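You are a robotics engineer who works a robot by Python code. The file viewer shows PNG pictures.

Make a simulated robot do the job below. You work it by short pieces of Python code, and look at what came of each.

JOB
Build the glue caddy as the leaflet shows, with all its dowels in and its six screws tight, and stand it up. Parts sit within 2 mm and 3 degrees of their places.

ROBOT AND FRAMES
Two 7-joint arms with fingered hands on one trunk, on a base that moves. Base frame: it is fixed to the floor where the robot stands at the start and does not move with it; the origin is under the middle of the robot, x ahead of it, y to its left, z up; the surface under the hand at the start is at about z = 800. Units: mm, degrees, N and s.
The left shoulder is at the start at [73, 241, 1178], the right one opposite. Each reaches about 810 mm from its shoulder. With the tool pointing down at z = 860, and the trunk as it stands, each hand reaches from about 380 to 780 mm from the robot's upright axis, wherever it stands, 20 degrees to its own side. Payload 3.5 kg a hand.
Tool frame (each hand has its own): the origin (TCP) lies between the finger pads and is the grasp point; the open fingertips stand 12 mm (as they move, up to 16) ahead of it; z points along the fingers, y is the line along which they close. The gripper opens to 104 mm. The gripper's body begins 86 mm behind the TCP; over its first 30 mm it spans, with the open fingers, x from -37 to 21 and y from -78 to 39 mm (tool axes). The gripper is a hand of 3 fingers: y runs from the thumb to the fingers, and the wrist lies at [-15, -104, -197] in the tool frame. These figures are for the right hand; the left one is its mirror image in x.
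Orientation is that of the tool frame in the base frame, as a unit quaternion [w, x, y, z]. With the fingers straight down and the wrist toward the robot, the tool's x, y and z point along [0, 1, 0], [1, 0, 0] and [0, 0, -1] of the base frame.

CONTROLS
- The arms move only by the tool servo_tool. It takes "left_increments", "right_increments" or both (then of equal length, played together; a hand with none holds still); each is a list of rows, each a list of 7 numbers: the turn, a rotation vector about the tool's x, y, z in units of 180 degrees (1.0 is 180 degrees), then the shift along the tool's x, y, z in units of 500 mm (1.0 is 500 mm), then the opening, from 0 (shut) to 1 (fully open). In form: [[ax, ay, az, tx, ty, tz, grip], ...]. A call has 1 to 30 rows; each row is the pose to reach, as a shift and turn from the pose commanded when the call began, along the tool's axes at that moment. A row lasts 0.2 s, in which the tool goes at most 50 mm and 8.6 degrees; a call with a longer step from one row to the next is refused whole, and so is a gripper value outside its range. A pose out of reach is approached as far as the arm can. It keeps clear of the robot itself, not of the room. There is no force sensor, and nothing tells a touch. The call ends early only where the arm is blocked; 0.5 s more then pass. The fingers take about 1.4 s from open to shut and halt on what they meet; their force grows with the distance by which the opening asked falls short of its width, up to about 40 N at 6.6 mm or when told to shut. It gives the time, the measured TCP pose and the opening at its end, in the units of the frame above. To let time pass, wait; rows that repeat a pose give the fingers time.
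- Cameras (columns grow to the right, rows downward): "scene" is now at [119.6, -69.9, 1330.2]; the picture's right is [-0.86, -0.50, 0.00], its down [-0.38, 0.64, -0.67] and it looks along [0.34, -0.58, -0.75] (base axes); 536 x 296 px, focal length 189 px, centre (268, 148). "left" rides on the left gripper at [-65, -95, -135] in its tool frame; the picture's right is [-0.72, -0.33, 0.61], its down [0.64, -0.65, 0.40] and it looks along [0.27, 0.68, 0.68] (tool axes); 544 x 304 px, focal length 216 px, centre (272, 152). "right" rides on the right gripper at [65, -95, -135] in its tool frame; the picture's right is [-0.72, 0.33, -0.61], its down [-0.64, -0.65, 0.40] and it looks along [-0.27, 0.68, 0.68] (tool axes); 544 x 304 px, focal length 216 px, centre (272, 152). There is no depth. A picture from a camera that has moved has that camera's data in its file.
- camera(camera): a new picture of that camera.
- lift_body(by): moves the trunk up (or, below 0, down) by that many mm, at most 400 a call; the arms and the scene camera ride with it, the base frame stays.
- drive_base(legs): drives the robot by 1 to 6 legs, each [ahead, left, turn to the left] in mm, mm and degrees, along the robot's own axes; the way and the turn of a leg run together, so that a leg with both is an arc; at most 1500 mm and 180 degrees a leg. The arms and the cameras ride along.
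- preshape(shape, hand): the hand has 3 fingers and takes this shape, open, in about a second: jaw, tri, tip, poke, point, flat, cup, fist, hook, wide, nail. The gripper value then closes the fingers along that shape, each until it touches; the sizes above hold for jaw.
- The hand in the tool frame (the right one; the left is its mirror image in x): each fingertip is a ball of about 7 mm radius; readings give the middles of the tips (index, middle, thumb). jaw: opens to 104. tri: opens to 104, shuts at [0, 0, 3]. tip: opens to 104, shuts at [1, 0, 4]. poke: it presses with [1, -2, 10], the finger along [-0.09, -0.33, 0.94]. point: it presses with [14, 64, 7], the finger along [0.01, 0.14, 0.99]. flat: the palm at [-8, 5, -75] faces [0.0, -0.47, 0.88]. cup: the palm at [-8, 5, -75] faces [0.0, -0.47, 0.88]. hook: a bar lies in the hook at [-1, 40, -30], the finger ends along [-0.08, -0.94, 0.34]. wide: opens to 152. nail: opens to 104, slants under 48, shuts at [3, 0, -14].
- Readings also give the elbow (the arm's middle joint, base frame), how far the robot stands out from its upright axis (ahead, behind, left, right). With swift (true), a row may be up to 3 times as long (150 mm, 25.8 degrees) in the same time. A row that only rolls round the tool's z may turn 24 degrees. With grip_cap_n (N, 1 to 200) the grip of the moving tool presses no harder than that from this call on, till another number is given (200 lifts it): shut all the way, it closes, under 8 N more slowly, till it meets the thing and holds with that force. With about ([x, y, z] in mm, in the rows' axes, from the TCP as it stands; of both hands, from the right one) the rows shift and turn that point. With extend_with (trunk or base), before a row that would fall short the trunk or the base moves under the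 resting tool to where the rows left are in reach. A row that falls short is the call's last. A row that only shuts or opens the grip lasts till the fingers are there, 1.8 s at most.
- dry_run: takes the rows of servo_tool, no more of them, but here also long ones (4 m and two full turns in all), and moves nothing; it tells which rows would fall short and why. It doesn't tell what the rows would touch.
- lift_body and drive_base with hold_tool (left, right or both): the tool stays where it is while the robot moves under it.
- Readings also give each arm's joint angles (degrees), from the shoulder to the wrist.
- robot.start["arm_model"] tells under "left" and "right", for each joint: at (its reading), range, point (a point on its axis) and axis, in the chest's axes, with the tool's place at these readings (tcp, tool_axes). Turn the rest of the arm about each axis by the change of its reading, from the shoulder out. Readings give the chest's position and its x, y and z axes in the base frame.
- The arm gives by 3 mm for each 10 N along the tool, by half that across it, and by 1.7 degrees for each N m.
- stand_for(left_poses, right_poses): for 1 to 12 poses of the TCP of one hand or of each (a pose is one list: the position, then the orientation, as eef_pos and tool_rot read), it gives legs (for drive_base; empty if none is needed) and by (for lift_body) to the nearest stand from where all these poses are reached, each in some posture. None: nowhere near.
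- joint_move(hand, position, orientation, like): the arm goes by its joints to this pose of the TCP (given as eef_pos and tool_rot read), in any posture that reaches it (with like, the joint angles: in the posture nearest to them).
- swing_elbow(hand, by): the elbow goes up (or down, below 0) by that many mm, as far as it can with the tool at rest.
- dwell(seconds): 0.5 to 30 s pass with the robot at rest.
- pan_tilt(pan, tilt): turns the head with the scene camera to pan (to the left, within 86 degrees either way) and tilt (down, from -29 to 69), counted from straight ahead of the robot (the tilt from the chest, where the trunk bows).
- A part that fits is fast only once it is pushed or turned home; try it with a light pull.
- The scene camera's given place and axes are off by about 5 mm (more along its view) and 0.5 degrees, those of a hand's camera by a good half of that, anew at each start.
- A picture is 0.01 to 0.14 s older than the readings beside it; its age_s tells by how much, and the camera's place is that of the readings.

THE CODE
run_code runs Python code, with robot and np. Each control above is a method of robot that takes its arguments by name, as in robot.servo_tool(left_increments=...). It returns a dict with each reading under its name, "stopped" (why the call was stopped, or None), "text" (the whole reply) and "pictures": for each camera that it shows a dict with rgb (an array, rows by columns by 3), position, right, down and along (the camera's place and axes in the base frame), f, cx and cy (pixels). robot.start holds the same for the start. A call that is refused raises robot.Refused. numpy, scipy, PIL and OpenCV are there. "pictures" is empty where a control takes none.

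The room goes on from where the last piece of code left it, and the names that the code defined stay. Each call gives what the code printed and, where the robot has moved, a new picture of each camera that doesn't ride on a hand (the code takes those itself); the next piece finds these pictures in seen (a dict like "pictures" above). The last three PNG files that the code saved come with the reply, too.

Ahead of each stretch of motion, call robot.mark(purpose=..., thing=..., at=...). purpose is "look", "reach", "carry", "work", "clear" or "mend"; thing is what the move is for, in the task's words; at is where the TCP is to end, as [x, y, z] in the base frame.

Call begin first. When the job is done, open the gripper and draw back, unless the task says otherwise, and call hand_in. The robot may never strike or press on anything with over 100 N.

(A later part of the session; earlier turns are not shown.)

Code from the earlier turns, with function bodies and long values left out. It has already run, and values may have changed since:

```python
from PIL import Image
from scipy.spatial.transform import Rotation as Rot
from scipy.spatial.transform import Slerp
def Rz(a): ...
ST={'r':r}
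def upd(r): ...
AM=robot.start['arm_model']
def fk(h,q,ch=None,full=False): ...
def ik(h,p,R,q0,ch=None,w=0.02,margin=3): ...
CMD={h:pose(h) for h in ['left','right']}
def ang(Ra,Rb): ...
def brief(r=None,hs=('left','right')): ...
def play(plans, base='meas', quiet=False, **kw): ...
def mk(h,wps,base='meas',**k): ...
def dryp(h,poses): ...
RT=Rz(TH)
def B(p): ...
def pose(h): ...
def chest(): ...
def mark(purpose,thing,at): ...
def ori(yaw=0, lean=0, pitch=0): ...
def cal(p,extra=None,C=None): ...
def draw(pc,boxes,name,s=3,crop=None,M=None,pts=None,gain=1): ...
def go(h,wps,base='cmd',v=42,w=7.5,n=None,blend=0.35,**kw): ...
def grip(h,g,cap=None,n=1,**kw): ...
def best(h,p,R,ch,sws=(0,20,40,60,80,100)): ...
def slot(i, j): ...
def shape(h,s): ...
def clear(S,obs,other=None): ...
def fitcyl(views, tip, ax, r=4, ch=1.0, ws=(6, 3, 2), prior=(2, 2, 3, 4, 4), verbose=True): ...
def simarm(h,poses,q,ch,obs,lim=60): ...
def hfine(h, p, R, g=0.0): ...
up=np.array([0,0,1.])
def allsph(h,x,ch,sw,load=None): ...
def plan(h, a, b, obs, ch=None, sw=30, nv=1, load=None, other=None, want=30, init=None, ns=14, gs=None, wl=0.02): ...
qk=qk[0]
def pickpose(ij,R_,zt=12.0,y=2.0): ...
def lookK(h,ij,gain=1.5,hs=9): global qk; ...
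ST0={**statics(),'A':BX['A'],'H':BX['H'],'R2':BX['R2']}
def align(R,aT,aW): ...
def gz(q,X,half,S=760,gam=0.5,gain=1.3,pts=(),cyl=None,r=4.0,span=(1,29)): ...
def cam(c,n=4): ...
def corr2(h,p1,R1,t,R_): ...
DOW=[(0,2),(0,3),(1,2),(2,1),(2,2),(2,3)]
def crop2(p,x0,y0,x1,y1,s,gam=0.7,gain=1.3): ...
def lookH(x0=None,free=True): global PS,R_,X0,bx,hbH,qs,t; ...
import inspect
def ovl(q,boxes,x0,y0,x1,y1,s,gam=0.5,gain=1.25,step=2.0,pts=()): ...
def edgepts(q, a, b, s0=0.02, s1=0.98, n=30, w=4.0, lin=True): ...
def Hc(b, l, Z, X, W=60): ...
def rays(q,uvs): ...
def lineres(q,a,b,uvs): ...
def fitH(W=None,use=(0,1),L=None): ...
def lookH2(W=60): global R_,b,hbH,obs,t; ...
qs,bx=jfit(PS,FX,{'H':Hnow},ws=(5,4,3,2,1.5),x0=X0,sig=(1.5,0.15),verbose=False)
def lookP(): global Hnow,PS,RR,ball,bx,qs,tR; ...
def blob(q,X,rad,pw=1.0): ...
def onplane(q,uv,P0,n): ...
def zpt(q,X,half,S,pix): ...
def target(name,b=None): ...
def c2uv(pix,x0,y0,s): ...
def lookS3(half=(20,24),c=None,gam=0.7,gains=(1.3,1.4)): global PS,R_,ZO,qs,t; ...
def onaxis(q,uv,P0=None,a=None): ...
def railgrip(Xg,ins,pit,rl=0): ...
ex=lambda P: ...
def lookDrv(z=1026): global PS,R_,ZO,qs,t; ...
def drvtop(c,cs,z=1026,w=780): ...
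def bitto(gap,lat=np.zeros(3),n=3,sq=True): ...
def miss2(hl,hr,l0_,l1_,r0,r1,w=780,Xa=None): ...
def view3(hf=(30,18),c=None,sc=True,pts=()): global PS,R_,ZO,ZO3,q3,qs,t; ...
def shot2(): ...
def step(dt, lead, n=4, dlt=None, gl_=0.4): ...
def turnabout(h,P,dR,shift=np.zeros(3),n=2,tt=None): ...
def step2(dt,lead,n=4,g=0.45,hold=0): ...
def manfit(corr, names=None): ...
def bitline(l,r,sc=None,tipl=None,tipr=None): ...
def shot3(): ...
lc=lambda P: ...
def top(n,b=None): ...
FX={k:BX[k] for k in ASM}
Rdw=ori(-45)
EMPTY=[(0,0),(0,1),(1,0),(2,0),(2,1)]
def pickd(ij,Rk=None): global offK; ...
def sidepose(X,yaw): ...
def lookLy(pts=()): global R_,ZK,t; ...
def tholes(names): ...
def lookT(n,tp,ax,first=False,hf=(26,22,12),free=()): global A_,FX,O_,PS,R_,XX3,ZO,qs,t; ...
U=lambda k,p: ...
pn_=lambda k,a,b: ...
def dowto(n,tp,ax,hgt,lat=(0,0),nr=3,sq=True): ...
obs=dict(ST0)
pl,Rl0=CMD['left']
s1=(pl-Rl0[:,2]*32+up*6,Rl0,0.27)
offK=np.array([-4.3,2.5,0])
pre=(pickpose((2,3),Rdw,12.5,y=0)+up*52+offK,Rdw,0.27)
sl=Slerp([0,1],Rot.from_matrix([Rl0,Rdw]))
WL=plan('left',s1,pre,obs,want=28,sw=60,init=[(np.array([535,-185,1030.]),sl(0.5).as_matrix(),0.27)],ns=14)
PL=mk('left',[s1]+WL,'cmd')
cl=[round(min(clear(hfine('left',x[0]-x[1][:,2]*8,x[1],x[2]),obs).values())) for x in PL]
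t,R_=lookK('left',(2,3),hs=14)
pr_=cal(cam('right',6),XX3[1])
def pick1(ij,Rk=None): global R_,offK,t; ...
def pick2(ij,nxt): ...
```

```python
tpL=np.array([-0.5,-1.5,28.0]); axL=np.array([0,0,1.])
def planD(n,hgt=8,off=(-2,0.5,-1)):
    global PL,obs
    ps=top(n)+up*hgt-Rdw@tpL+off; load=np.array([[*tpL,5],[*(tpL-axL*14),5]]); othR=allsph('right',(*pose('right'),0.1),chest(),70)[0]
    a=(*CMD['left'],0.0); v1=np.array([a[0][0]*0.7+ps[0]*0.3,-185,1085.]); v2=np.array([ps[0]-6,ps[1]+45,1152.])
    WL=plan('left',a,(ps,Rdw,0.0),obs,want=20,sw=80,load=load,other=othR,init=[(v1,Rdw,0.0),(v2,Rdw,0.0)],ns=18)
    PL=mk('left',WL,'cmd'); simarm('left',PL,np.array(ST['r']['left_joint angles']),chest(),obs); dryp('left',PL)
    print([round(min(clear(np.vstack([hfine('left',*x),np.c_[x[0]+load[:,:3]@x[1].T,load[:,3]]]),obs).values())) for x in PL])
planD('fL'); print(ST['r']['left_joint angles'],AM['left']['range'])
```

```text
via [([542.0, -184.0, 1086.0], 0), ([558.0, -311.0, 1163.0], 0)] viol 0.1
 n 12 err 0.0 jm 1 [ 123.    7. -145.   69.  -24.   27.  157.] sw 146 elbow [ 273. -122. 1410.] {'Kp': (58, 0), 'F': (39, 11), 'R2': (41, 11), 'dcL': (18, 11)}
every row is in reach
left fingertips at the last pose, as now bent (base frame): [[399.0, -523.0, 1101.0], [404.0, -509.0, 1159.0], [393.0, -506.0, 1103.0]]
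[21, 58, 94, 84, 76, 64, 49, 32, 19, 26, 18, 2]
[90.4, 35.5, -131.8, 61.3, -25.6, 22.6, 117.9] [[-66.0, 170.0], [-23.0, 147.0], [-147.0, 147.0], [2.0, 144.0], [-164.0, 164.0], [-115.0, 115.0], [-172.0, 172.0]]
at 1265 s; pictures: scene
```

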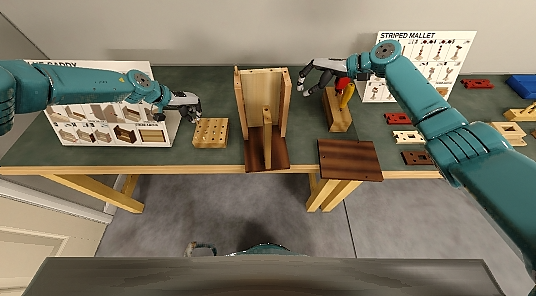

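```python
for n in('fR','cR','h'):
    P=mk('left',[(np.array([530,-190,1100.]),Rdw,0),(top(n)+up*75-Rdw@tpL,Rdw,0),(top(n)-up*8-Rdw@tpL,Rdw,0)],'cmd'); print(n,end=' '); dryp('left',P); simarm('left',P,np.array(ST['r']['left_joint angles']),chest(),obs,lim=10)
q0=np.array(ST['r']['left_joint angles']); pv=np.array([520,-170,1130.])
for m_,sw_,q1 in best('left',pv,Rdw,chest(),sws=(60,80,100)):
    o=[]
    for s in np.linspace(0,1,11):
        p_,R__=fk('left',q0+(q1-q0)*s,chest())[:2]; o.append((p_.round(0).tolist(),round(ang(R__,Rdw)),round(min(clear(hfine('left',p_,R__,0),obs).values()))))
    print(m_,sw_,q1,o[1::2])
```

```text
fR every row is in reach
left fingertips at the last pose, as now bent (base frame): [[385.0, -582.0, 1086.0], [389.0, -568.0, 1144.0], [378.0, -565.0, 1088.0]]
 n 14 err 0.0 jm 1 [ 117.   -2. -143.   58.  -25.   29.  163.] sw 147 elbow [ 283. -171. 1383.] {}
cR every row is in reach
left fingertips at the last pose, as now bent (base frame): [[363.0, -619.0, 1086.0], [368.0, -604.0, 1144.0], [357.0, -602.0, 1088.0]]
 n 15 err 0.0 jm 1 [ 116.   -8. -144.   54.  -25.   29.  167.] sw 150 elbow [ 280. -203. 1377.] {}
h left hand would fall short: row 11, 12, 13 (row 11: joint 6, 7 at its end (1 is at the shoulder); short by 24.0 mm and 0.0 degrees; another posture of the arm reaches the last pose; with extend_with the robot looks for a place from which the rows are in reach)
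left fingertips at the last pose, as now bent (base frame): [[242.0, -512.0, 1086.0], [247.0, -497.0, 1144.0], [236.0, -495.0, 1088.0]]
 n 15 err 24.0 jm 1 [ 136.    6. -146.  103.  -27.    9.  171.] sw 152 elbow [ 237. -125. 1472.] {}
51 80 [ 90.  47. -76.  86.  91. -64.  -8.] [([577.0, -145.0, 925.0], 12, 65), ([640.0, -153.0, 1005.0], 30, 83), ([657.0, -133.0, 1054.0], 37, 94), ([627.0, -130.0, 1077.0], 31, 101), ([562.0, -156.0, 1106.0], 13, 111)]
41 100 [ 109.   47. -106.   86.  107.  -50.  -10.] [([574.0, -136.0, 927.0], 11, 65), ([632.0, -137.0, 1005.0], 27, 75), ([648.0, -117.0, 1056.0], 33, 79), ([621.0, -115.0, 1079.0], 28, 87), ([558.0, -147.0, 1103.0], 12, 117)]
37 60 [ 74.  41. -50.  86.  77. -78.  -9.] [([581.0, -159.0, 925.0], 14, 64), ([649.0, -180.0, 1008.0], 33, 92), ([665.0, -160.0, 1056.0], 40, 82), ([631.0, -152.0, 1076.0], 33, 109), ([562.0, -166.0, 1105.0], 14, 102)]
2 100 [ 109.   47. -106.   86.  -73.   50.  170.] [([533.0, -131.0, 907.0], 2, 47), ([529.0, -154.0, 953.0], 6, 93), ([524.0, -168.0, 1001.0], 7, 81), ([520.0, -174.0, 1049.0], 6, 78), ([517.0, -174.0, 1099.0], 3, 88)]
1 60 [  74.   41.  -50.   86. -103.   78.  171.] [([521.0, -160.0, 901.0], 7, 40), ([500.0, -219.0, 945.0], 17, 35), ([491.0, -242.0, 994.0], 20, 12), ([496.0, -235.0, 1046.0], 17, 22), ([511.0, -200.0, 1101.0], 7, 67)]
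at 1265 s; pictures: scene
```

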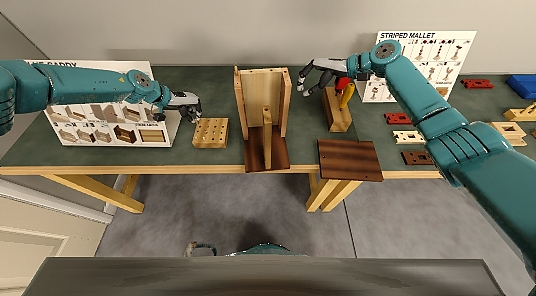

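```python
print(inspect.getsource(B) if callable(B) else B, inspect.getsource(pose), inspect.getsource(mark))
Rb=Rz(-21.6)
pm,Rm_=pose('left'); print(ST['r']['left_eef_pos'],Rb@pm,ST['r']['left_tool_rot'],Rot.from_matrix(Rb@Rm_).as_quat())
```

```text
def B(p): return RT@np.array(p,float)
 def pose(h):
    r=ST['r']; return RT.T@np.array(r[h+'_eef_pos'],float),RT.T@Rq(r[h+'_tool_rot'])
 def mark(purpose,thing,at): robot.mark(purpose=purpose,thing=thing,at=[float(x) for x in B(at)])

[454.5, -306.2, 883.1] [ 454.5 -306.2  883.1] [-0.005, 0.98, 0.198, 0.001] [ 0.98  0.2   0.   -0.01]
at 1265 s; pictures: none, as the robot has not moved
```

```python
def jmove(h,p,R,like):
    qq=Rot.from_matrix(RT@R).as_quat(); r=upd(robot.joint_move(hand=h,position=[float(x) for x in B(p)],orientation=[float(qq[3]),float(qq[0]),float(qq[1]),float(qq[2])],like=[float(x) for x in like]))
    CMD[h]=(np.array(p,float),R); brief(r,(h,)); return r
r=jmove('left',pv,Rdw,[90,47,-76,86,91,-64,-8]); print(ST['r']['left_fingertips'])
def carryD(n,hgt=8,off=(-2,0.5,-1),vias=None):
    ps=top(n)+up*hgt-Rdw@tpL+off; load=np.array([[*tpL,5],[*(tpL-axL*14),5]])
    PL=mk('left',(vias or [])+[(np.array([ps[0]-4,ps[1]+28,1146.]),Rdw,0.0),(ps,Rdw,0.0)],'cmd'); simarm('left',PL,np.array(ST['r']['left_joint angles']),chest(),obs,lim=25)
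    cl=[round(min(clear(np.vstack([hfine('left',*x),np.c_[x[0]+load[:,:3]@x[1].T,load[:,3]]]),obs).values())) for x in PL]; print(cl); assert min(cl[:-1])>6
    r=play({'left':PL},'cmd'); print('short' in r['text'])
carryD('fL')
lookT('fL',tpL,axL,hf=(30,22,12),free=['fR','cR','h'])
Image.fromarray(np.vstack([draw(p,FX,None,2,gain=1.1) for p in qs[:1]])).save('b.png')
```

```text
Traceback (most recent call last):
  File "code794", line 4, in <module>
    r=jmove('left',pv,Rdw,[90,47,-76,86,91,-64,-8]); print(ST['r']['left_fingertips'])
  File "code794", line 2, in jmove
    qq=Rot.from_matrix(RT@R).as_quat(); r=upd(robot.joint_move(hand=h,position=[float(x) for x in B(p)],orientation=[float(qq[3]),float(qq[0]),float(qq[1]),float(qq[2])],like=[float(x) for x in like]))
                                              ~~~~~~~~~~~~~~~~^^^^^^^^^^^^^^^^^^^^^^^^^^^^^^^^^^^^^^^^^^^^^^^^^^^^^^^^^^^^^^^^^^^^^^^^^^^^^^^^^^^^^^^^^^^^^^^^^^^^^^^^^^^^^^^^^^^^^^^^^^^^^^^^^^^^^^^^^^
Refused: it found no way there; nothing moved
at 1265 s; pictures: scene
```

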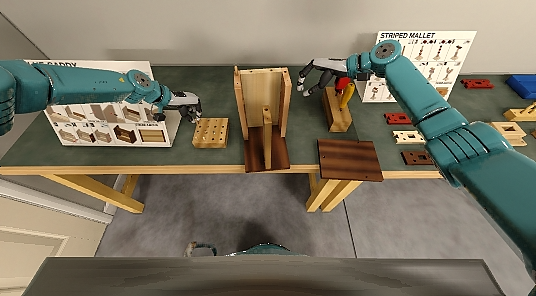

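```python
def simq(h,poses,q,ch):
    lo,hi=np.array(AM[h]['range']).T; mm=999; em=0; mx=0
    for x in poses:
        q1,e=ik(h,x[0],x[1],q,ch,margin=1); mx=max(mx,np.abs(q1-q).max()); q=q1; em=max(em,e); mm=min(mm,np.minimum(q-lo,hi-q).min())
    return q,round(mm),round(em,1),round(mx)
ps=top('fL')+up*8-Rdw@tpL+[-2,0.5,-1]; res=[]
for yw_ in(-45,-30,-15,0):
  for ln in(-30,-15,0,15):
    for pt in(-15,0,15,30):
        Rv=ori(yw_,ln,pt); P=mk('left',[(np.array([535,-150,980.]),Rv,0),(np.array([540,-200,1110.]),Rv,0),(np.array([ps[0]-4,ps[1]+28,1146.]),Rdw,0),(ps,Rdw,0)],'cmd')
        q,mm,em,mx=simq('left',P,q0,chest())
        if q[5]<0: res.append((round(ang(Rv,Rdw)),yw_,ln,pt,len(P),mm,em,mx,q.round(0).tolist()))
for x in sorted(res)[:12]: print(x)
```

```text
(21, -45, 15, 15, 12, 1, np.float64(0.1), 53, [110.0, 18.0, -117.0, 69.0, 113.0, -39.0, -0.0])
(21, -30, 0, 15, 12, 1, np.float64(0.1), 45, [110.0, 18.0, -116.0, 69.0, 112.0, -40.0, 0.0])
(27, -30, 15, 15, 13, 1, np.float64(0.6), 37, [111.0, 17.0, -119.0, 69.0, 115.0, -38.0, -1.0])
(33, -45, 15, 30, 15, 1, np.float64(0.1), 86, [109.0, 18.0, -115.0, 69.0, 111.0, -40.0, 0.0])
(33, -30, 0, 30, 15, 1, np.float64(0.1), 86, [109.0, 18.0, -114.0, 69.0, 110.0, -41.0, 1.0])
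(33, -15, 0, 15, 15, 1, np.float64(0.1), 32, [110.0, 18.0, -117.0, 69.0, 113.0, -39.0, -0.0])
(35, -15, -15, 15, 15, 1, np.float64(0.1), 41, [110.0, 18.0, -116.0, 69.0, 112.0, -40.0, 0.0])
(38, -30, 15, 30, 16, 1, np.float64(0.1), 47, [111.0, 17.0, -118.0, 69.0, 114.0, -39.0, -1.0])
(38, -15, 15, 15, 16, 1, np.float64(20.7), 77, [110.0, 18.0, -117.0, 69.0, 113.0, -39.0, -0.0])
(42, -15, -15, 30, 17, 1, np.float64(0.1), 67, [108.0, 18.0, -113.0, 69.0, 109.0, -41.0, 1.0])
(42, -15, 0, 30, 17, 1, np.float64(0.1), 53, [110.0, 18.0, -117.0, 69.0, 113.0, -39.0, -0.0])
(47, -15, 15, 30, 19, 1, np.float64(0.1), 40, [110.0, 18.0, -117.0, 69.0, 113.0, -39.0, -0.0])
at 1265 s; pictures: none, as the robot has not moved
```

```python
Rv=ori(-15,0,14); load=np.array([[*tpL,5],[*(tpL-axL*14),5]])
PL=mk('left',[(np.array([535,-150,980.]),Rv,0),(np.array([540,-200,1110.]),Rv,0),(np.array([ps[0]-4,ps[1]+28,1146.]),Rdw,0),(ps,Rdw,0)],'cmd')
print(simq('left',PL,q0,chest())); dryp('left',PL)
cl=[round(min(clear(np.vstack([hfine('left',*x),np.c_[x[0]+load[:,:3]@x[1].T,load[:,3]]]),obs).values())) for x in PL]; print(cl); assert min(cl[:-1])>6
r=play({'left':PL},'cmd'); print('short' in r['text'])
lookT('fL',tpL,axL,hf=(30,22,12),free=['fR','cR','h'])
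Image.fromarray(np.vstack([draw(p,FX,None,2,gain=1.1) for p in qs[:1]])).save('b.png')
```

```text
(array([ 110.6 ,   17.46, -117.66,   68.85,  113.76,  -38.7 ,   -0.46]), 1, np.float64(0.1), 30)
every row is in reach
left fingertips at the last pose, as now bent (base frame): [[399.0, -523.0, 1101.0], [404.0, -509.0, 1159.0], [393.0, -506.0, 1103.0]]
[12, 33, 54, 75, 100, 97, 86, 77, 63, 44, 28, 12, 14, 17, 2]
left p [ 560.5  -335.85 1104.7 ] z [ 0.  0. -1.] y [ 0.7  -0.71  0.  ] open 0.9 cmd-meas [-0.45  1.52 -1.5 ] 0.34 q [108.7, 19.0, -111.8, 69.6, 107.6, -42.2, 1.8]
t 1268.8 stopped None
False
left [-2.18  0.94 -0.53 -0.01 -0.1   0.  ] [(302, 0.23), 0, 0]
right [ 0.6   0.05 -0.75 -0.15 -0.03  0.  ] [(373, 0.32), (6, 0.09), 0]
scene [-0.99 -0.92 -0.89  0.02  0.06  0.03] [(190, 0.23), 0, 0]
no slip: tip-hole [-0.53 -0.16 10.38] axis [ 0.01 -0.   -1.  ] cmd-true [-1.3   0.64 -3.39] [[-0.8, 7.8, 5.0], [9.1, -3.6, -52.8], [-0.7, -10.3, 2.9]]
at 1269 s; pictures: scene, a.png, b.png
```

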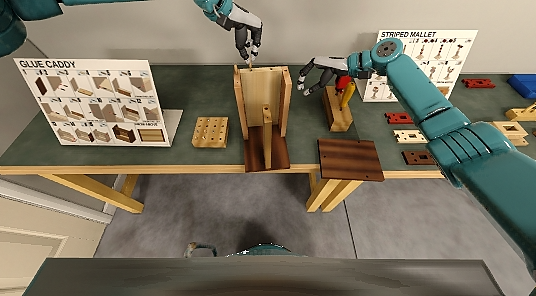

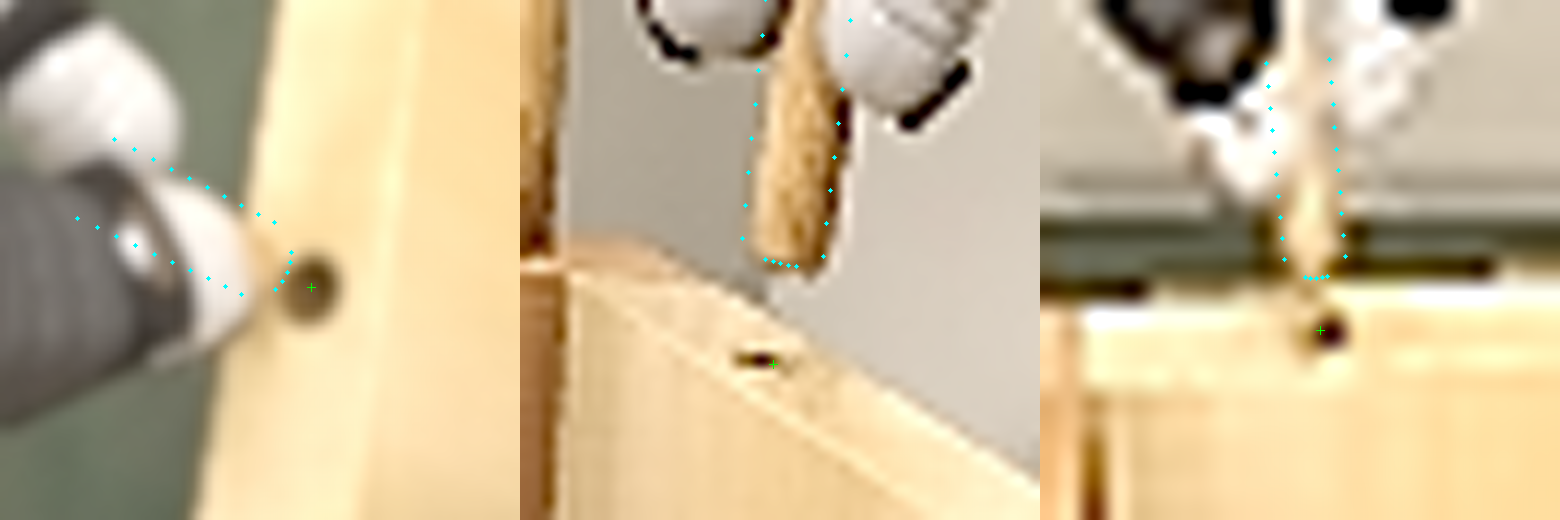

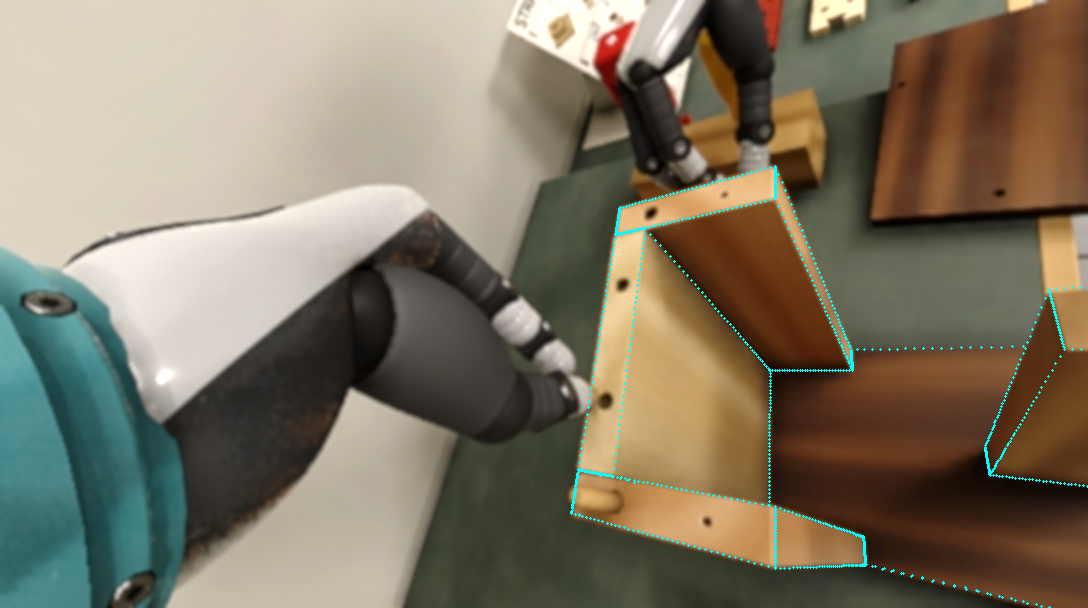

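```python
def fitD(n,span=(1.5,16)):
    global tpL,axL
    (tq,aq),M=fitcyl([(qs[1],(t,R_),span,True),(qs[2],(t,R_),(1.5,10),False)],tpL,axL,r=3.85,prior=(1.2,1.2,2,4,4),ws=(3,2,1.5),verbose=False)
    tpL,axL=tq,aq; d=t+R_@tq-top(n); print('tip',tq.round(1),'world ax',(R_@aq).round(3),'tip-hole',d.round(2),[int(m[2].sum()) for m in M]); return d
fitD('fL'); dowto('fL',tpL,axL,2.0,nr=2,sq=ang(align(R_,axL,-up),R_)>2.5)
lookT('fL',tpL,axL,hf=(30,22,12),free=['fR','cR','h']); d=fitD('fL')
```

```text
tip [ 0.2 -1.  28.8] world ax [-0.02  0.01 -1.  ] tip-hole [ 0.34 -0.01  9.61] [25, 20]
left [-1.98 -1.61 -0.87  0.03  0.02 -0.07] [(306, 0.27), 0, 0]
right [ 0.9   0.25 -1.14 -0.12 -0.06  0.01] [(379, 0.3), (6, 0.11), 0]
scene [-0.8  -0.9  -0.98  0.02  0.05  0.02] [(187, 0.21), 0, 0]
no slip: tip-hole [-0.58  0.22  2.37] axis [-0.02  0.01 -1.  ] cmd-true [-0.7   0.42 -3.75] [[-0.8, 7.8, 5.0], [9.1, -3.6, -52.8], [-0.7, -10.3, 2.9]]
tip [-0.2 -1.1 30.9] world ax [-0.01  0.03 -1.  ] tip-hole [-0.94 -0.04  0.21] [24, 20]
at 1270 s; pictures: scene, a.png
```

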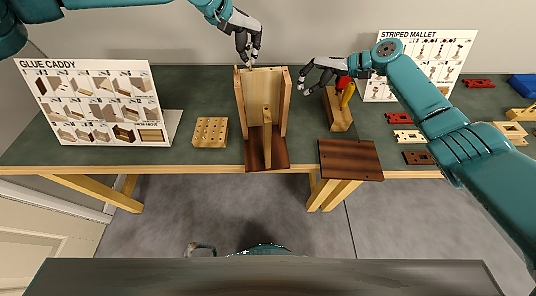

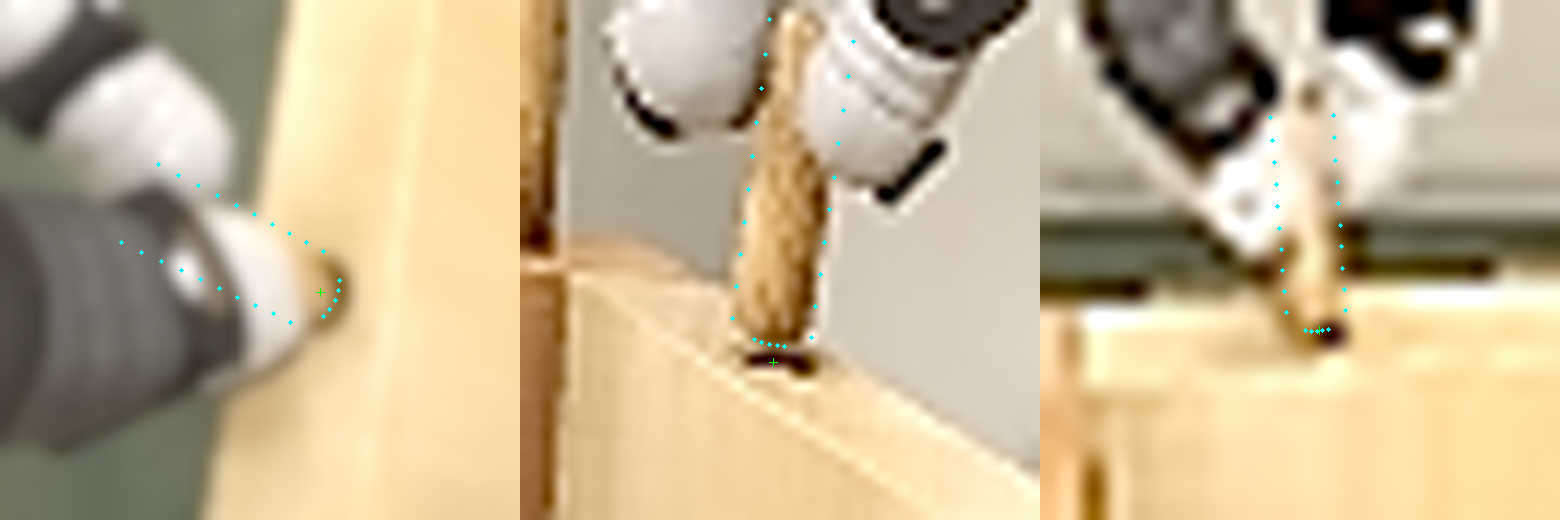

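```python
def pushD(n,lat,steps=(0.5,2.5,5,7.5,9.5)):
    pc,Rc=CMD['left']; c0=pc+[lat[0],lat[1],0]
    play({'left':[(c0-up*d,Rc,0) for d in steps]},'cmd',quiet=True)
    lookT(n,tpL,axL,hf=(30,24,12))
pushD('fL',(0.6,-0.1))
```

```text
left [-2.02 -0.53  0.09  0.07  0.08  0.09] [(308, 0.26), 0, 0]
right [ 2.77  0.65 -0.14  0.    0.01 -0.07] [(380, 0.29), 0, 0]
scene [-0.44 -1.03 -0.8   0.    0.02 -0.  ] [(189, 0.2), 0, 0]
no slip: tip-hole [ 0.4  -1.5  -7.54] axis [-0.01  0.02 -1.  ] cmd-true [-1.34  1.69 -5.51] [[-0.8, 6.7, 4.1], [10.0, -3.6, -54.8], [-1.0, -10.6, 3.3]]
at 1271 s; pictures: scene, a.png
```

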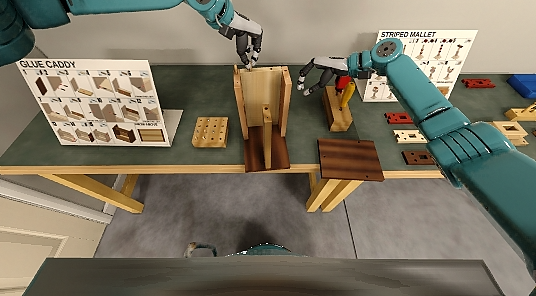

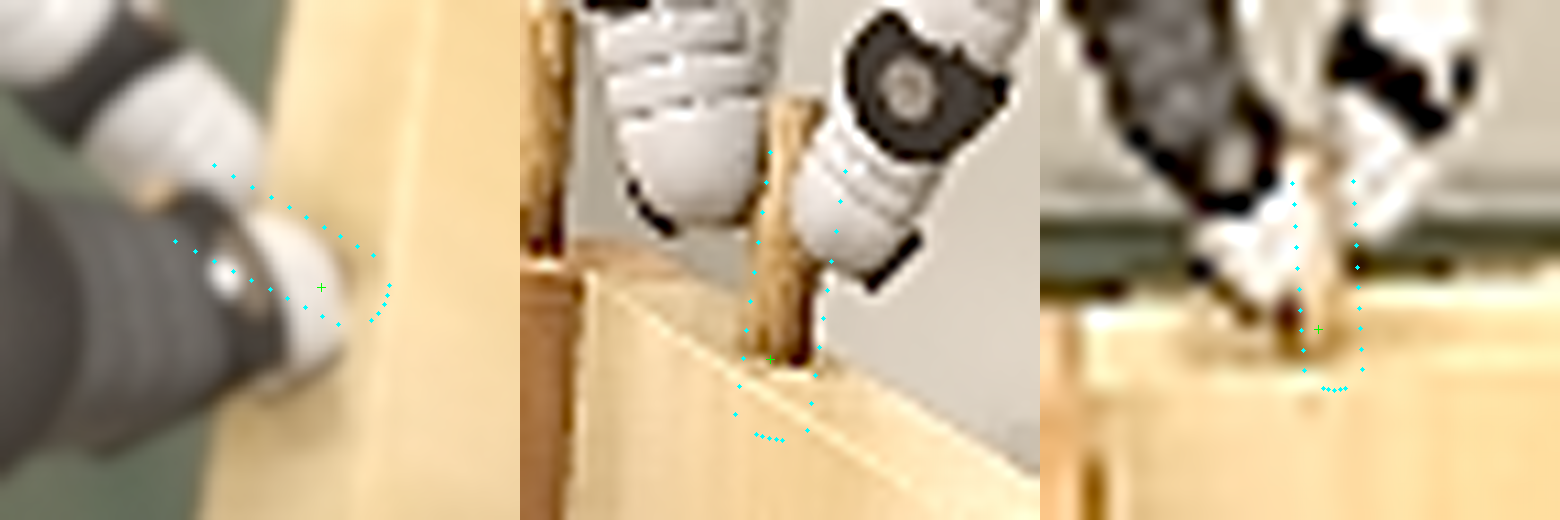

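```python
def fetchD(prev,ij):
    global obs,t,R_
    mark('clear','dowel',CMD['left'][0]+up*45)
    grip('left',0.2,quiet=True); obs['d'+prev]=(top(prev)+up*14,np.eye(3),(9,9,28))
    pl,Rl0=CMD['left']; pre=pickpose(ij,Rdw,12.0,y=-1)+up*24+offK
    W=[(np.array([pl[0],pl[1],1126.]),Rdw,0.2),(np.array([pl[0]*0.6+pre[0]*0.4,-262,1132.]),Rdw,0.2),(np.array([pre[0]+5,-170,1040.]),Rdw,0.19),(pre,Rdw,0.17)]
    PL=mk('left',W,'cmd'); q,mm,em,mx=simq('left',PL,np.array(ST['r']['left_joint angles']),chest()); print(q.round(0),mm,em,mx)
    cl=[round(min(clear(hfine('left',*x),obs).values())) for x in PL]; print(cl); assert min(cl[2:])>4 and q[5]<0 and em<1
    mark('reach','dowel',pickpose(ij,Rdw,12.0))
    r=play({'left':PL},'cmd'); print('short' in r['text'])
    t,R_=lookK('left',ij,hs=13)
    pr_=cal(cam('right',6),XX3[1]); Image.fromarray(gz(pr_,top(prev)+up*12,30,S=520,gam=0.8,gain=1.1,pts=[top(prev),top(prev)+up*27])[0]).save('a.png')
fetchD('fL',(1,2))
```

```text
tips [[0.1, 17.7, 4.2], [9.4, -4.1, -47.4], [-0.1, -18.8, 3.4]]
[  81.   43. -112.   74.  108.  -22.  -27.] 31 0.0 7
[8, 21, 22, 27, 42, 62, 76, 83, 71, 30, 11]
left p [ 504.52 -147.21  870.3 ] z [ 0. -0. -1.] y [ 0.71 -0.71  0.  ] open 16.8 cmd-meas [0.02 0.15 0.95] 0.18 q [80.8, 42.8, -112.3, 73.3, 108.8, -21.8, -28.2]
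t 1275.5 stopped None
False
left [-1.62 -1.35  2.62 -0.24 -0.21 -0.37] [(62, 0.2), (8, 0.2), 0]
slot in tool [-0.67  1.65 34.67] cmd-true [-3.67  1.04  1.4 ] [[-1.3, 16.0, 3.9], [9.4, -4.6, -47.5], [-0.3, -17.0, 2.6]]
at 1275 s; pictures: scene, b.png, a.png
```

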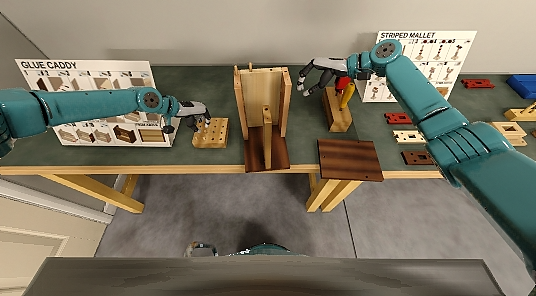

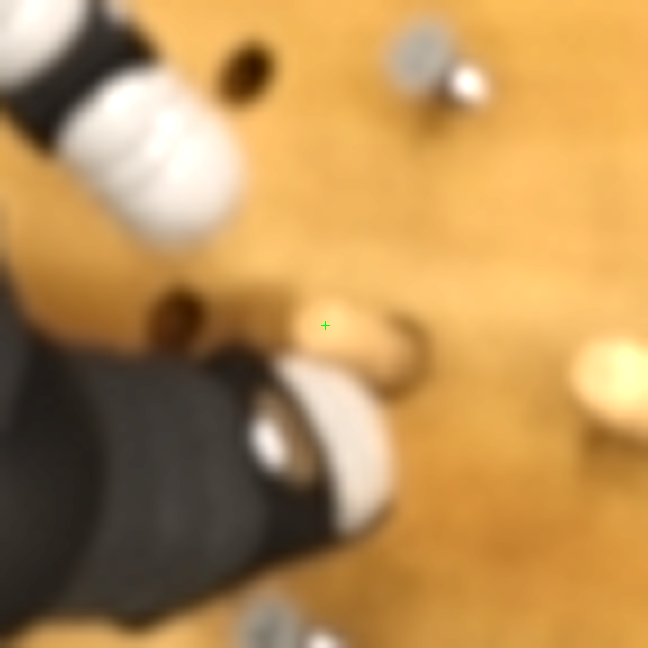

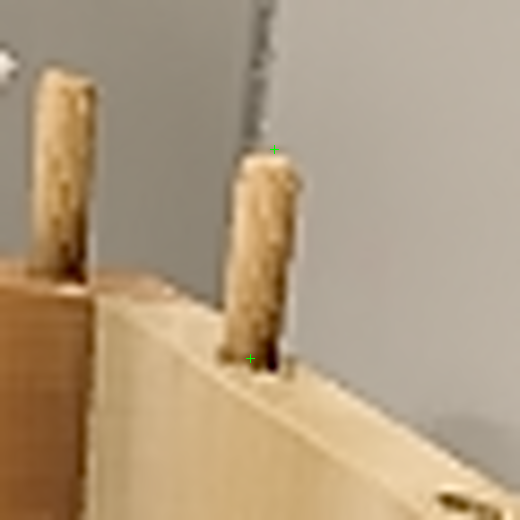

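```python
def takeD(ij,n):
    global tpL,axL
    e=pick1(ij); assert abs(e[0]+0.5)<2.0 and abs(e[1]+1)<2.5 and 10.5<e[2]<13.6
    pick2(ij,n); f=np.array(ST['r']['left_fingertips']); assert f[0,1]-f[2,1]>16.3
    tpL=np.array([0,-1.2,28.6]); axL=np.array([0,0,1.]); p0=CMD['left'][0]
    carryD(n,hgt=6,off=(-1.2,0.5,-3.2),vias=[(np.array([p0[0]+5,-172,1050.]),Rdw,0.0),(np.array([(p0[0]+top(n)[0])/2,-258,1146.]),Rdw,0.0)])
    lookT(n,tpL,axL,hf=(30,24,12)); return fitD(n)
def carryD(n,hgt=8,off=(-2,0.5,-1),vias=None):
    ps=top(n)+up*hgt-Rdw@tpL+off; load=np.array([[*tpL,5],[*(tpL-axL*14),5]])
    PL=mk('left',(vias or [])+[(np.array([ps[0]-4,ps[1]+16,1144.]),Rdw,0.0),(ps,Rdw,0.0)],'cmd'); simarm('left',PL,np.array(ST['r']['left_joint angles']),chest(),obs,lim=25)
    cl=[round(min(clear(np.vstack([hfine('left',*x),np.c_[x[0]+load[:,:3]@x[1].T,load[:,3]]]),obs).values())) for x in PL]; print(cl); assert min(cl[:-1])>4
    r=play({'left':PL},'cmd'); print('short' in r['text'])
d=takeD((1,2),'fR')
```

```text
left [-2.39 -1.57  4.25 -0.18 -0.12 -0.24] [(59, 0.29), (6, 0.19), 0]
slot in tool [ 0.55 -3.01 13.92] cmd-true [-4.72  2.88 -0.52] [[-1.3, 16.0, 3.9], [9.4, -4.6, -47.5], [-0.3, -17.0, 2.6]]
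Traceback (most recent call last):
  File "code800", line 13, in <module>
    d=takeD((1,2),'fR')
  File "code800", line 3, in takeD
    e=pick1(ij); assert abs(e[0]+0.5)<2.0 and abs(e[1]+1)<2.5 and 10.5<e[2]<13.6
                        ^^^^^^^^^^^^^^^^^^^^^^^^^^^^^^^^^^^^^^^^^^^^^^^^^^^^^^^^
AssertionError
at 1277 s; pictures: scene, a.png, b.png
```

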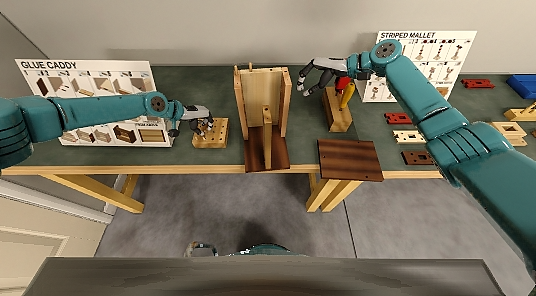

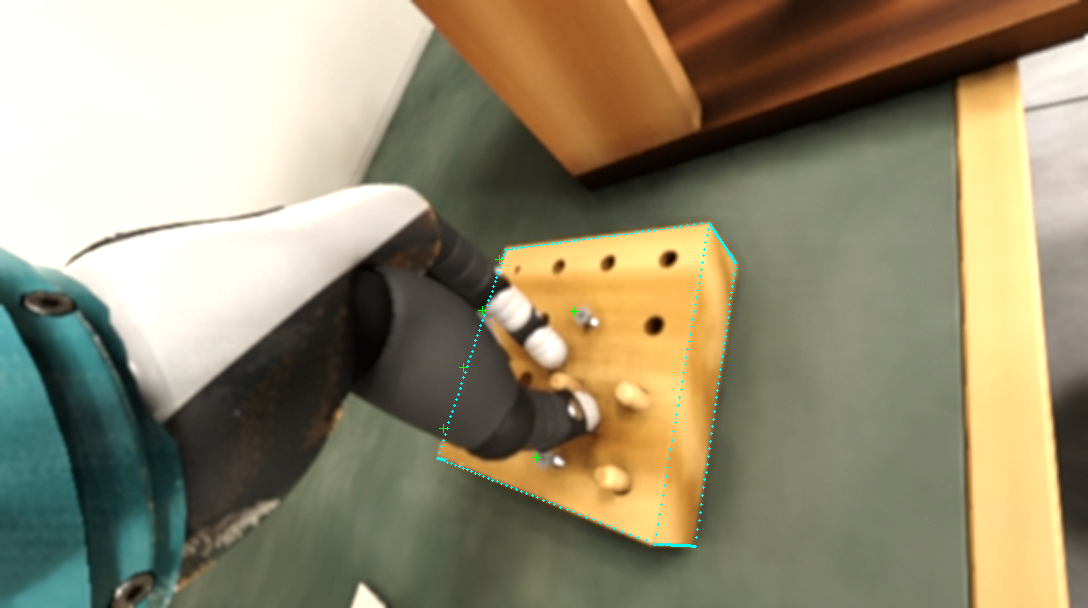

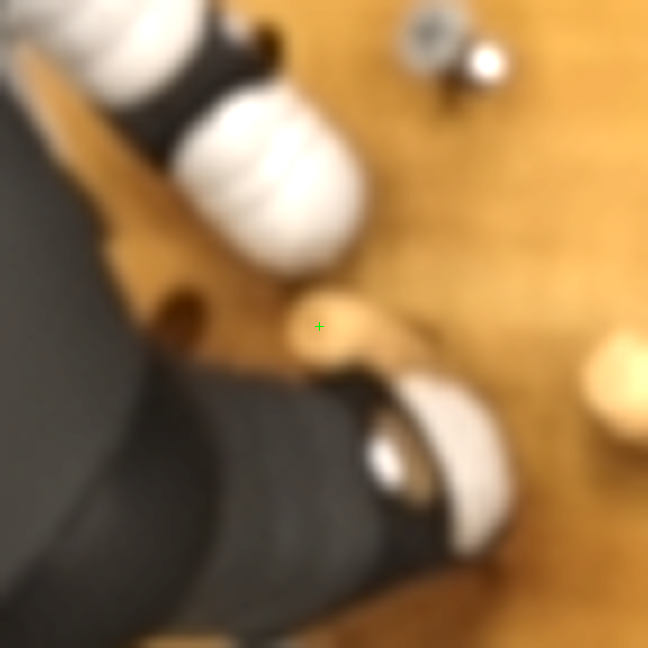

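```python
def takeD(ij,n,e=None):
    global tpL,axL
    if e is None: e=pick1(ij)
    de=e-[-0.3,-1,12.0]
    if abs(de[0])>1.6 or abs(de[1])>1.8 or de[2]>1.2:
        assert np.abs(de).max()<4.5
        go('left',[(CMD['left'][0]+Rdw@de,CMD['left'][1],0.17)],n=1,quiet=True)
    pick2(ij,n); f=np.array(ST['r']['left_fingertips']); assert f[0,1]-f[2,1]>16.3
    tpL=np.array([0,-1.2,28.6]); axL=np.array([0,0,1.]); p0=CMD['left'][0]
    carryD(n,hgt=6,off=(-1.2,0.5,-3.2),vias=[(np.array([p0[0]+5,-172,1050.]),Rdw,0.0),(np.array([(p0[0]+top(n)[0])/2,-258,1146.]),Rdw,0.0)])
    lookT(n,tpL,axL,hf=(30,24,12)); return fitD(n)
d=takeD((1,2),'fR',e=np.array([0.55,-3.01,13.92]))
```

```text
tips [[-0.6, 9.8, 5.7], [9.4, -4.6, -47.5], [0.5, -9.4, 3.4]]
0.1 [[-0.6, 8.6, 5.0], [8.2, -2.7, -56.7], [-0.4, -10.0, 2.8]]
 n 13 err 0.0 jm 32 [ 105.    9. -109.   59.  106.  -44.    3.] sw 110 elbow [ 296. -125. 1331.] {}
[21, 60, 83, 79, 71, 55, 44, 30, 15, 16, 29, 14, -2]
left p [ 566.1  -394.83 1099.5 ] z [-0.   -0.01 -1.  ] y [ 0.7  -0.71  0.  ] open 0.1 cmd-meas [0.49 0.69 0.1 ] 0.39 q [105.4, 8.8, -110.1, 59.6, 107.5, -43.2, 3.0]
t 1282.3 stopped None
False
left [-1.2  -1.4   0.58 -0.09  0.12 -0.01] [(197, 0.19), 0, 0]
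right [ 3.21  0.09 -1.23 -0.03  0.02 -0.04] [(375, 0.26), 0, 0]
scene [-0.63 -1.52 -0.69 -0.03  0.03  0.06] [(189, 0.21), 0, 0]
no slip: tip-hole [ 0.11 -0.91  4.83] axis [-0.   -0.01 -1.  ] cmd-true [-1.32  1.28 -2.03] [[-1.5, 9.1, 4.9], [8.3, -3.2, -55.3], [-1.1, -9.9, 2.6]]
tip [-0.6 -1.9 28.7] world ax [-0.02  0.02 -1.  ] tip-hole [-0.75 -0.83  4.77] [25, 18]
at 1282 s; pictures: scene, a.png
```

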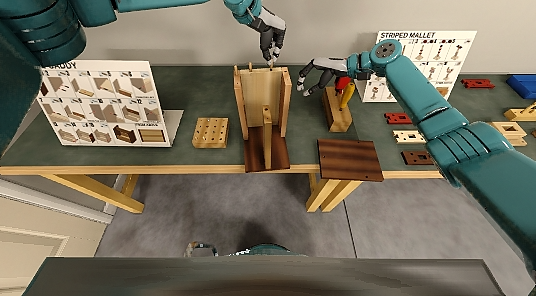

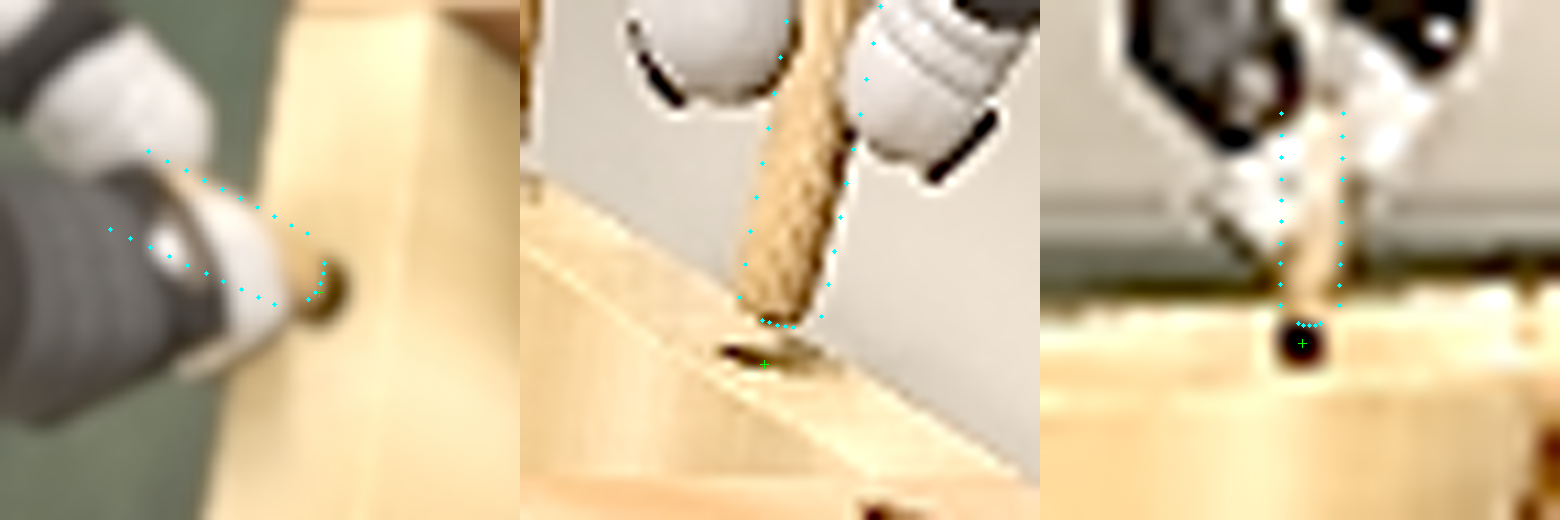

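```python
lookT('fR',tpL,axL,hf=(30,24,12),free=['fR','cR','h']); d=fitD('fR')
```

```text
left [-1.24 -1.45  0.48 -0.08  0.12  0.01] [(196, 0.2), (2, 0.2), 0]
right [ 3.29 -0.38 -0.54 -0.13 -0.01 -0.01] [(377, 0.3), (6, 0.17), 0]
scene [-0.64 -1.52 -0.69 -0.03  0.04  0.06] [(189, 0.21), 0, 0]
no slip: tip-hole [-0.78 -0.87  4.9 ] axis [-0.02  0.02 -1.  ] cmd-true [-1.29  1.32 -2.16] [[-1.5, 9.1, 4.9], [8.3, -3.2, -55.3], [-1.1, -9.9, 2.6]]
tip [-0.8 -1.9 28.9] world ax [-0.04  0.04 -1.  ] tip-hole [-0.97 -0.97  4.65] [25, 18]
at 1282 s; pictures: a.png
```

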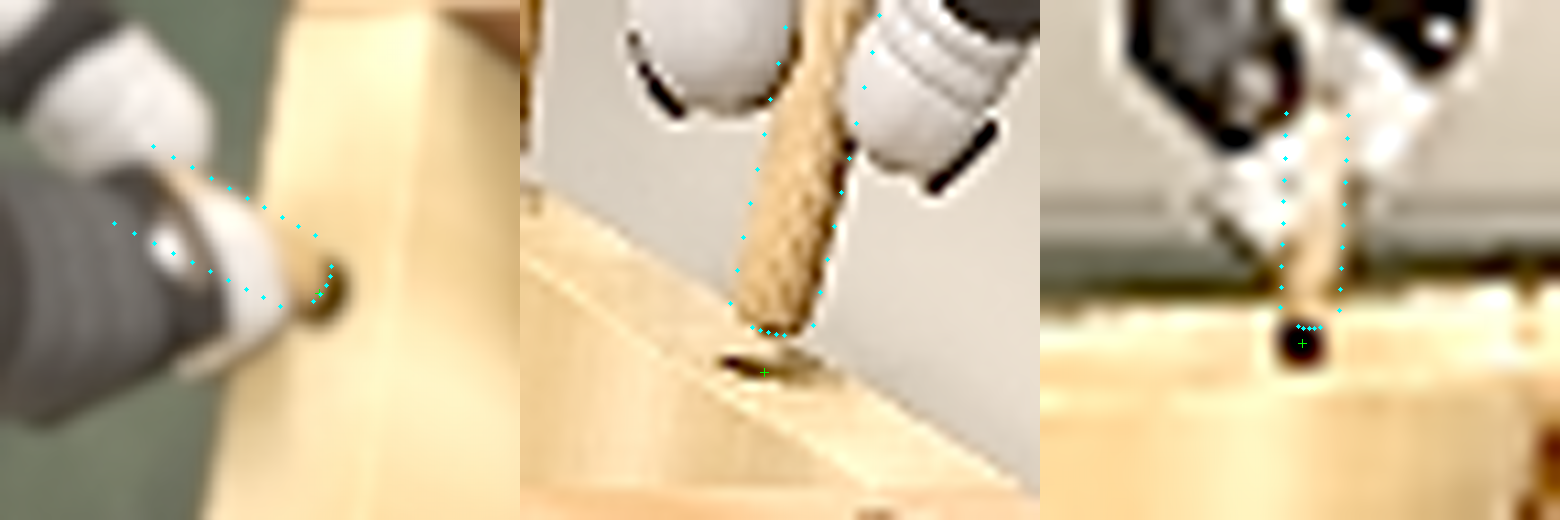

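```python
dowto('fR',tpL,axL,1.6,lat=(0.4,0),nr=2)
lookT('fR',tpL,axL,hf=(30,24,12),free=['cR','h'])
```

```text
left [-2.9  -0.26  0.87 -0.05  0.05 -0.08] [(183, 0.17), 0, 0]
right [ 3.42 -0.34 -0.46 -0.13  0.   -0.  ] [(376, 0.33), (4, 0.18), 0]
scene [-1.15 -1.29 -0.36 -0.01  0.08  0.04] [(188, 0.2), 0, 0]
no slip: tip-hole [0.22 1.45 2.02] axis [ 0.  0. -1.] cmd-true [-1.02 -0.03 -2.58] [[-1.5, 9.1, 4.9], [8.1, -3.4, -53.7], [-1.2, -8.6, 2.6]]
at 1283 s; pictures: scene, a.png
```

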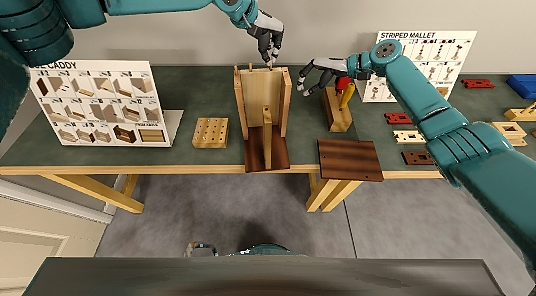

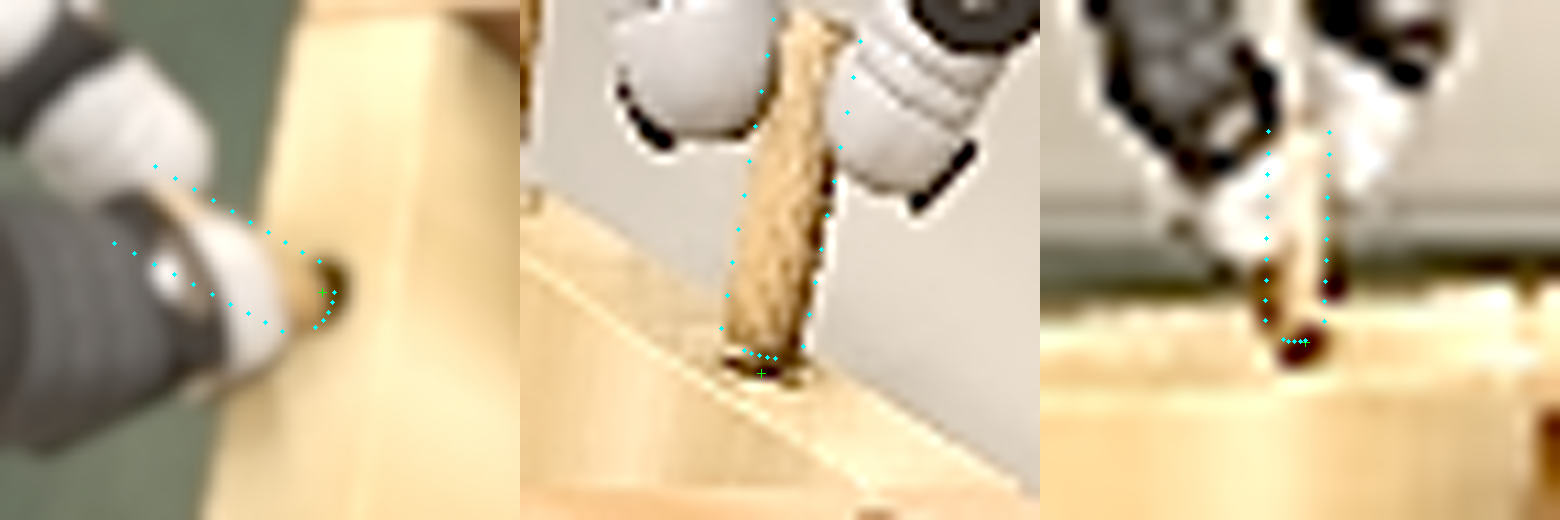

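```python
import inspect
mark('work','dowel',CMD['left'][0]-up*9.5)
pushD('fR',(0.2,-1.0))
```

```text
left [-3.61 -0.4   0.57 -0.06  0.07  0.  ] [(185, 0.19), 0, 0]
right [ 3.18  0.14 -1.26  0.01  0.03 -0.08] [(382, 0.28), 0, 0]
scene [-0.97 -1.26 -0.12 -0.02  0.08  0.03] [(189, 0.2), 0, 0]
no slip: tip-hole [ 0.77 -0.79 -4.84] axis [ 0.  0. -1.] cmd-true [-1.36  1.19 -5.22] [[-0.9, 8.4, 5.0], [8.1, -3.4, -53.7], [-1.0, -10.4, 2.5]]
at 1285 s; pictures: scene, a.png
```

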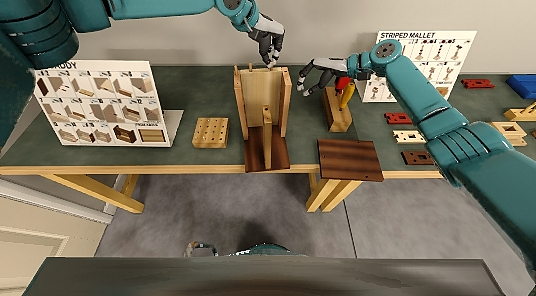

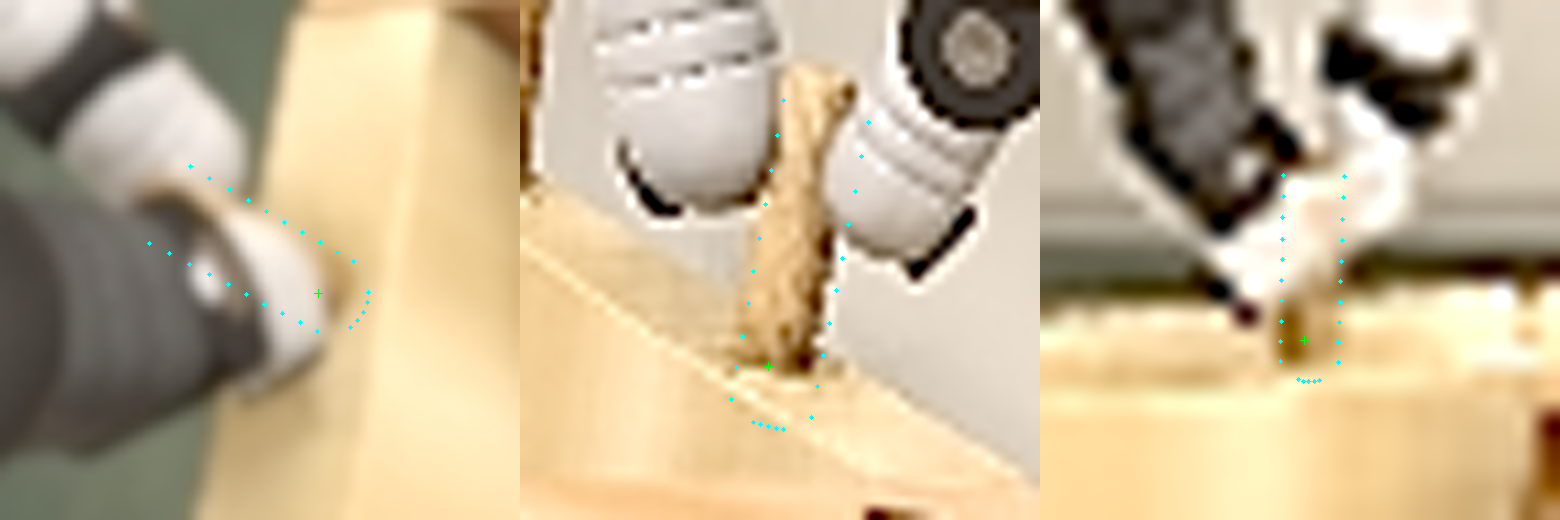

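```python
X=top('fR')
im=gz(qs[1],X+up*14,22,S=700,pts=[X,X+up*24,X+up*27,X+up*30,X+[0,4,0],X+[0,-4,0],X+[4,0,0],X+[-4,0,0]],gam=0.9,gain=1.0)[0]
X2=top('fL')
im2=gz(qs[1],X2+up*14,22,S=700,pts=[X2,X2+up*24,X2+up*27,X2+up*30],gam=0.9,gain=1.0)[0]
Image.fromarray(np.hstack([im,im2])).save('a.png')
```

```text
at 1285 s; pictures: a.png
```

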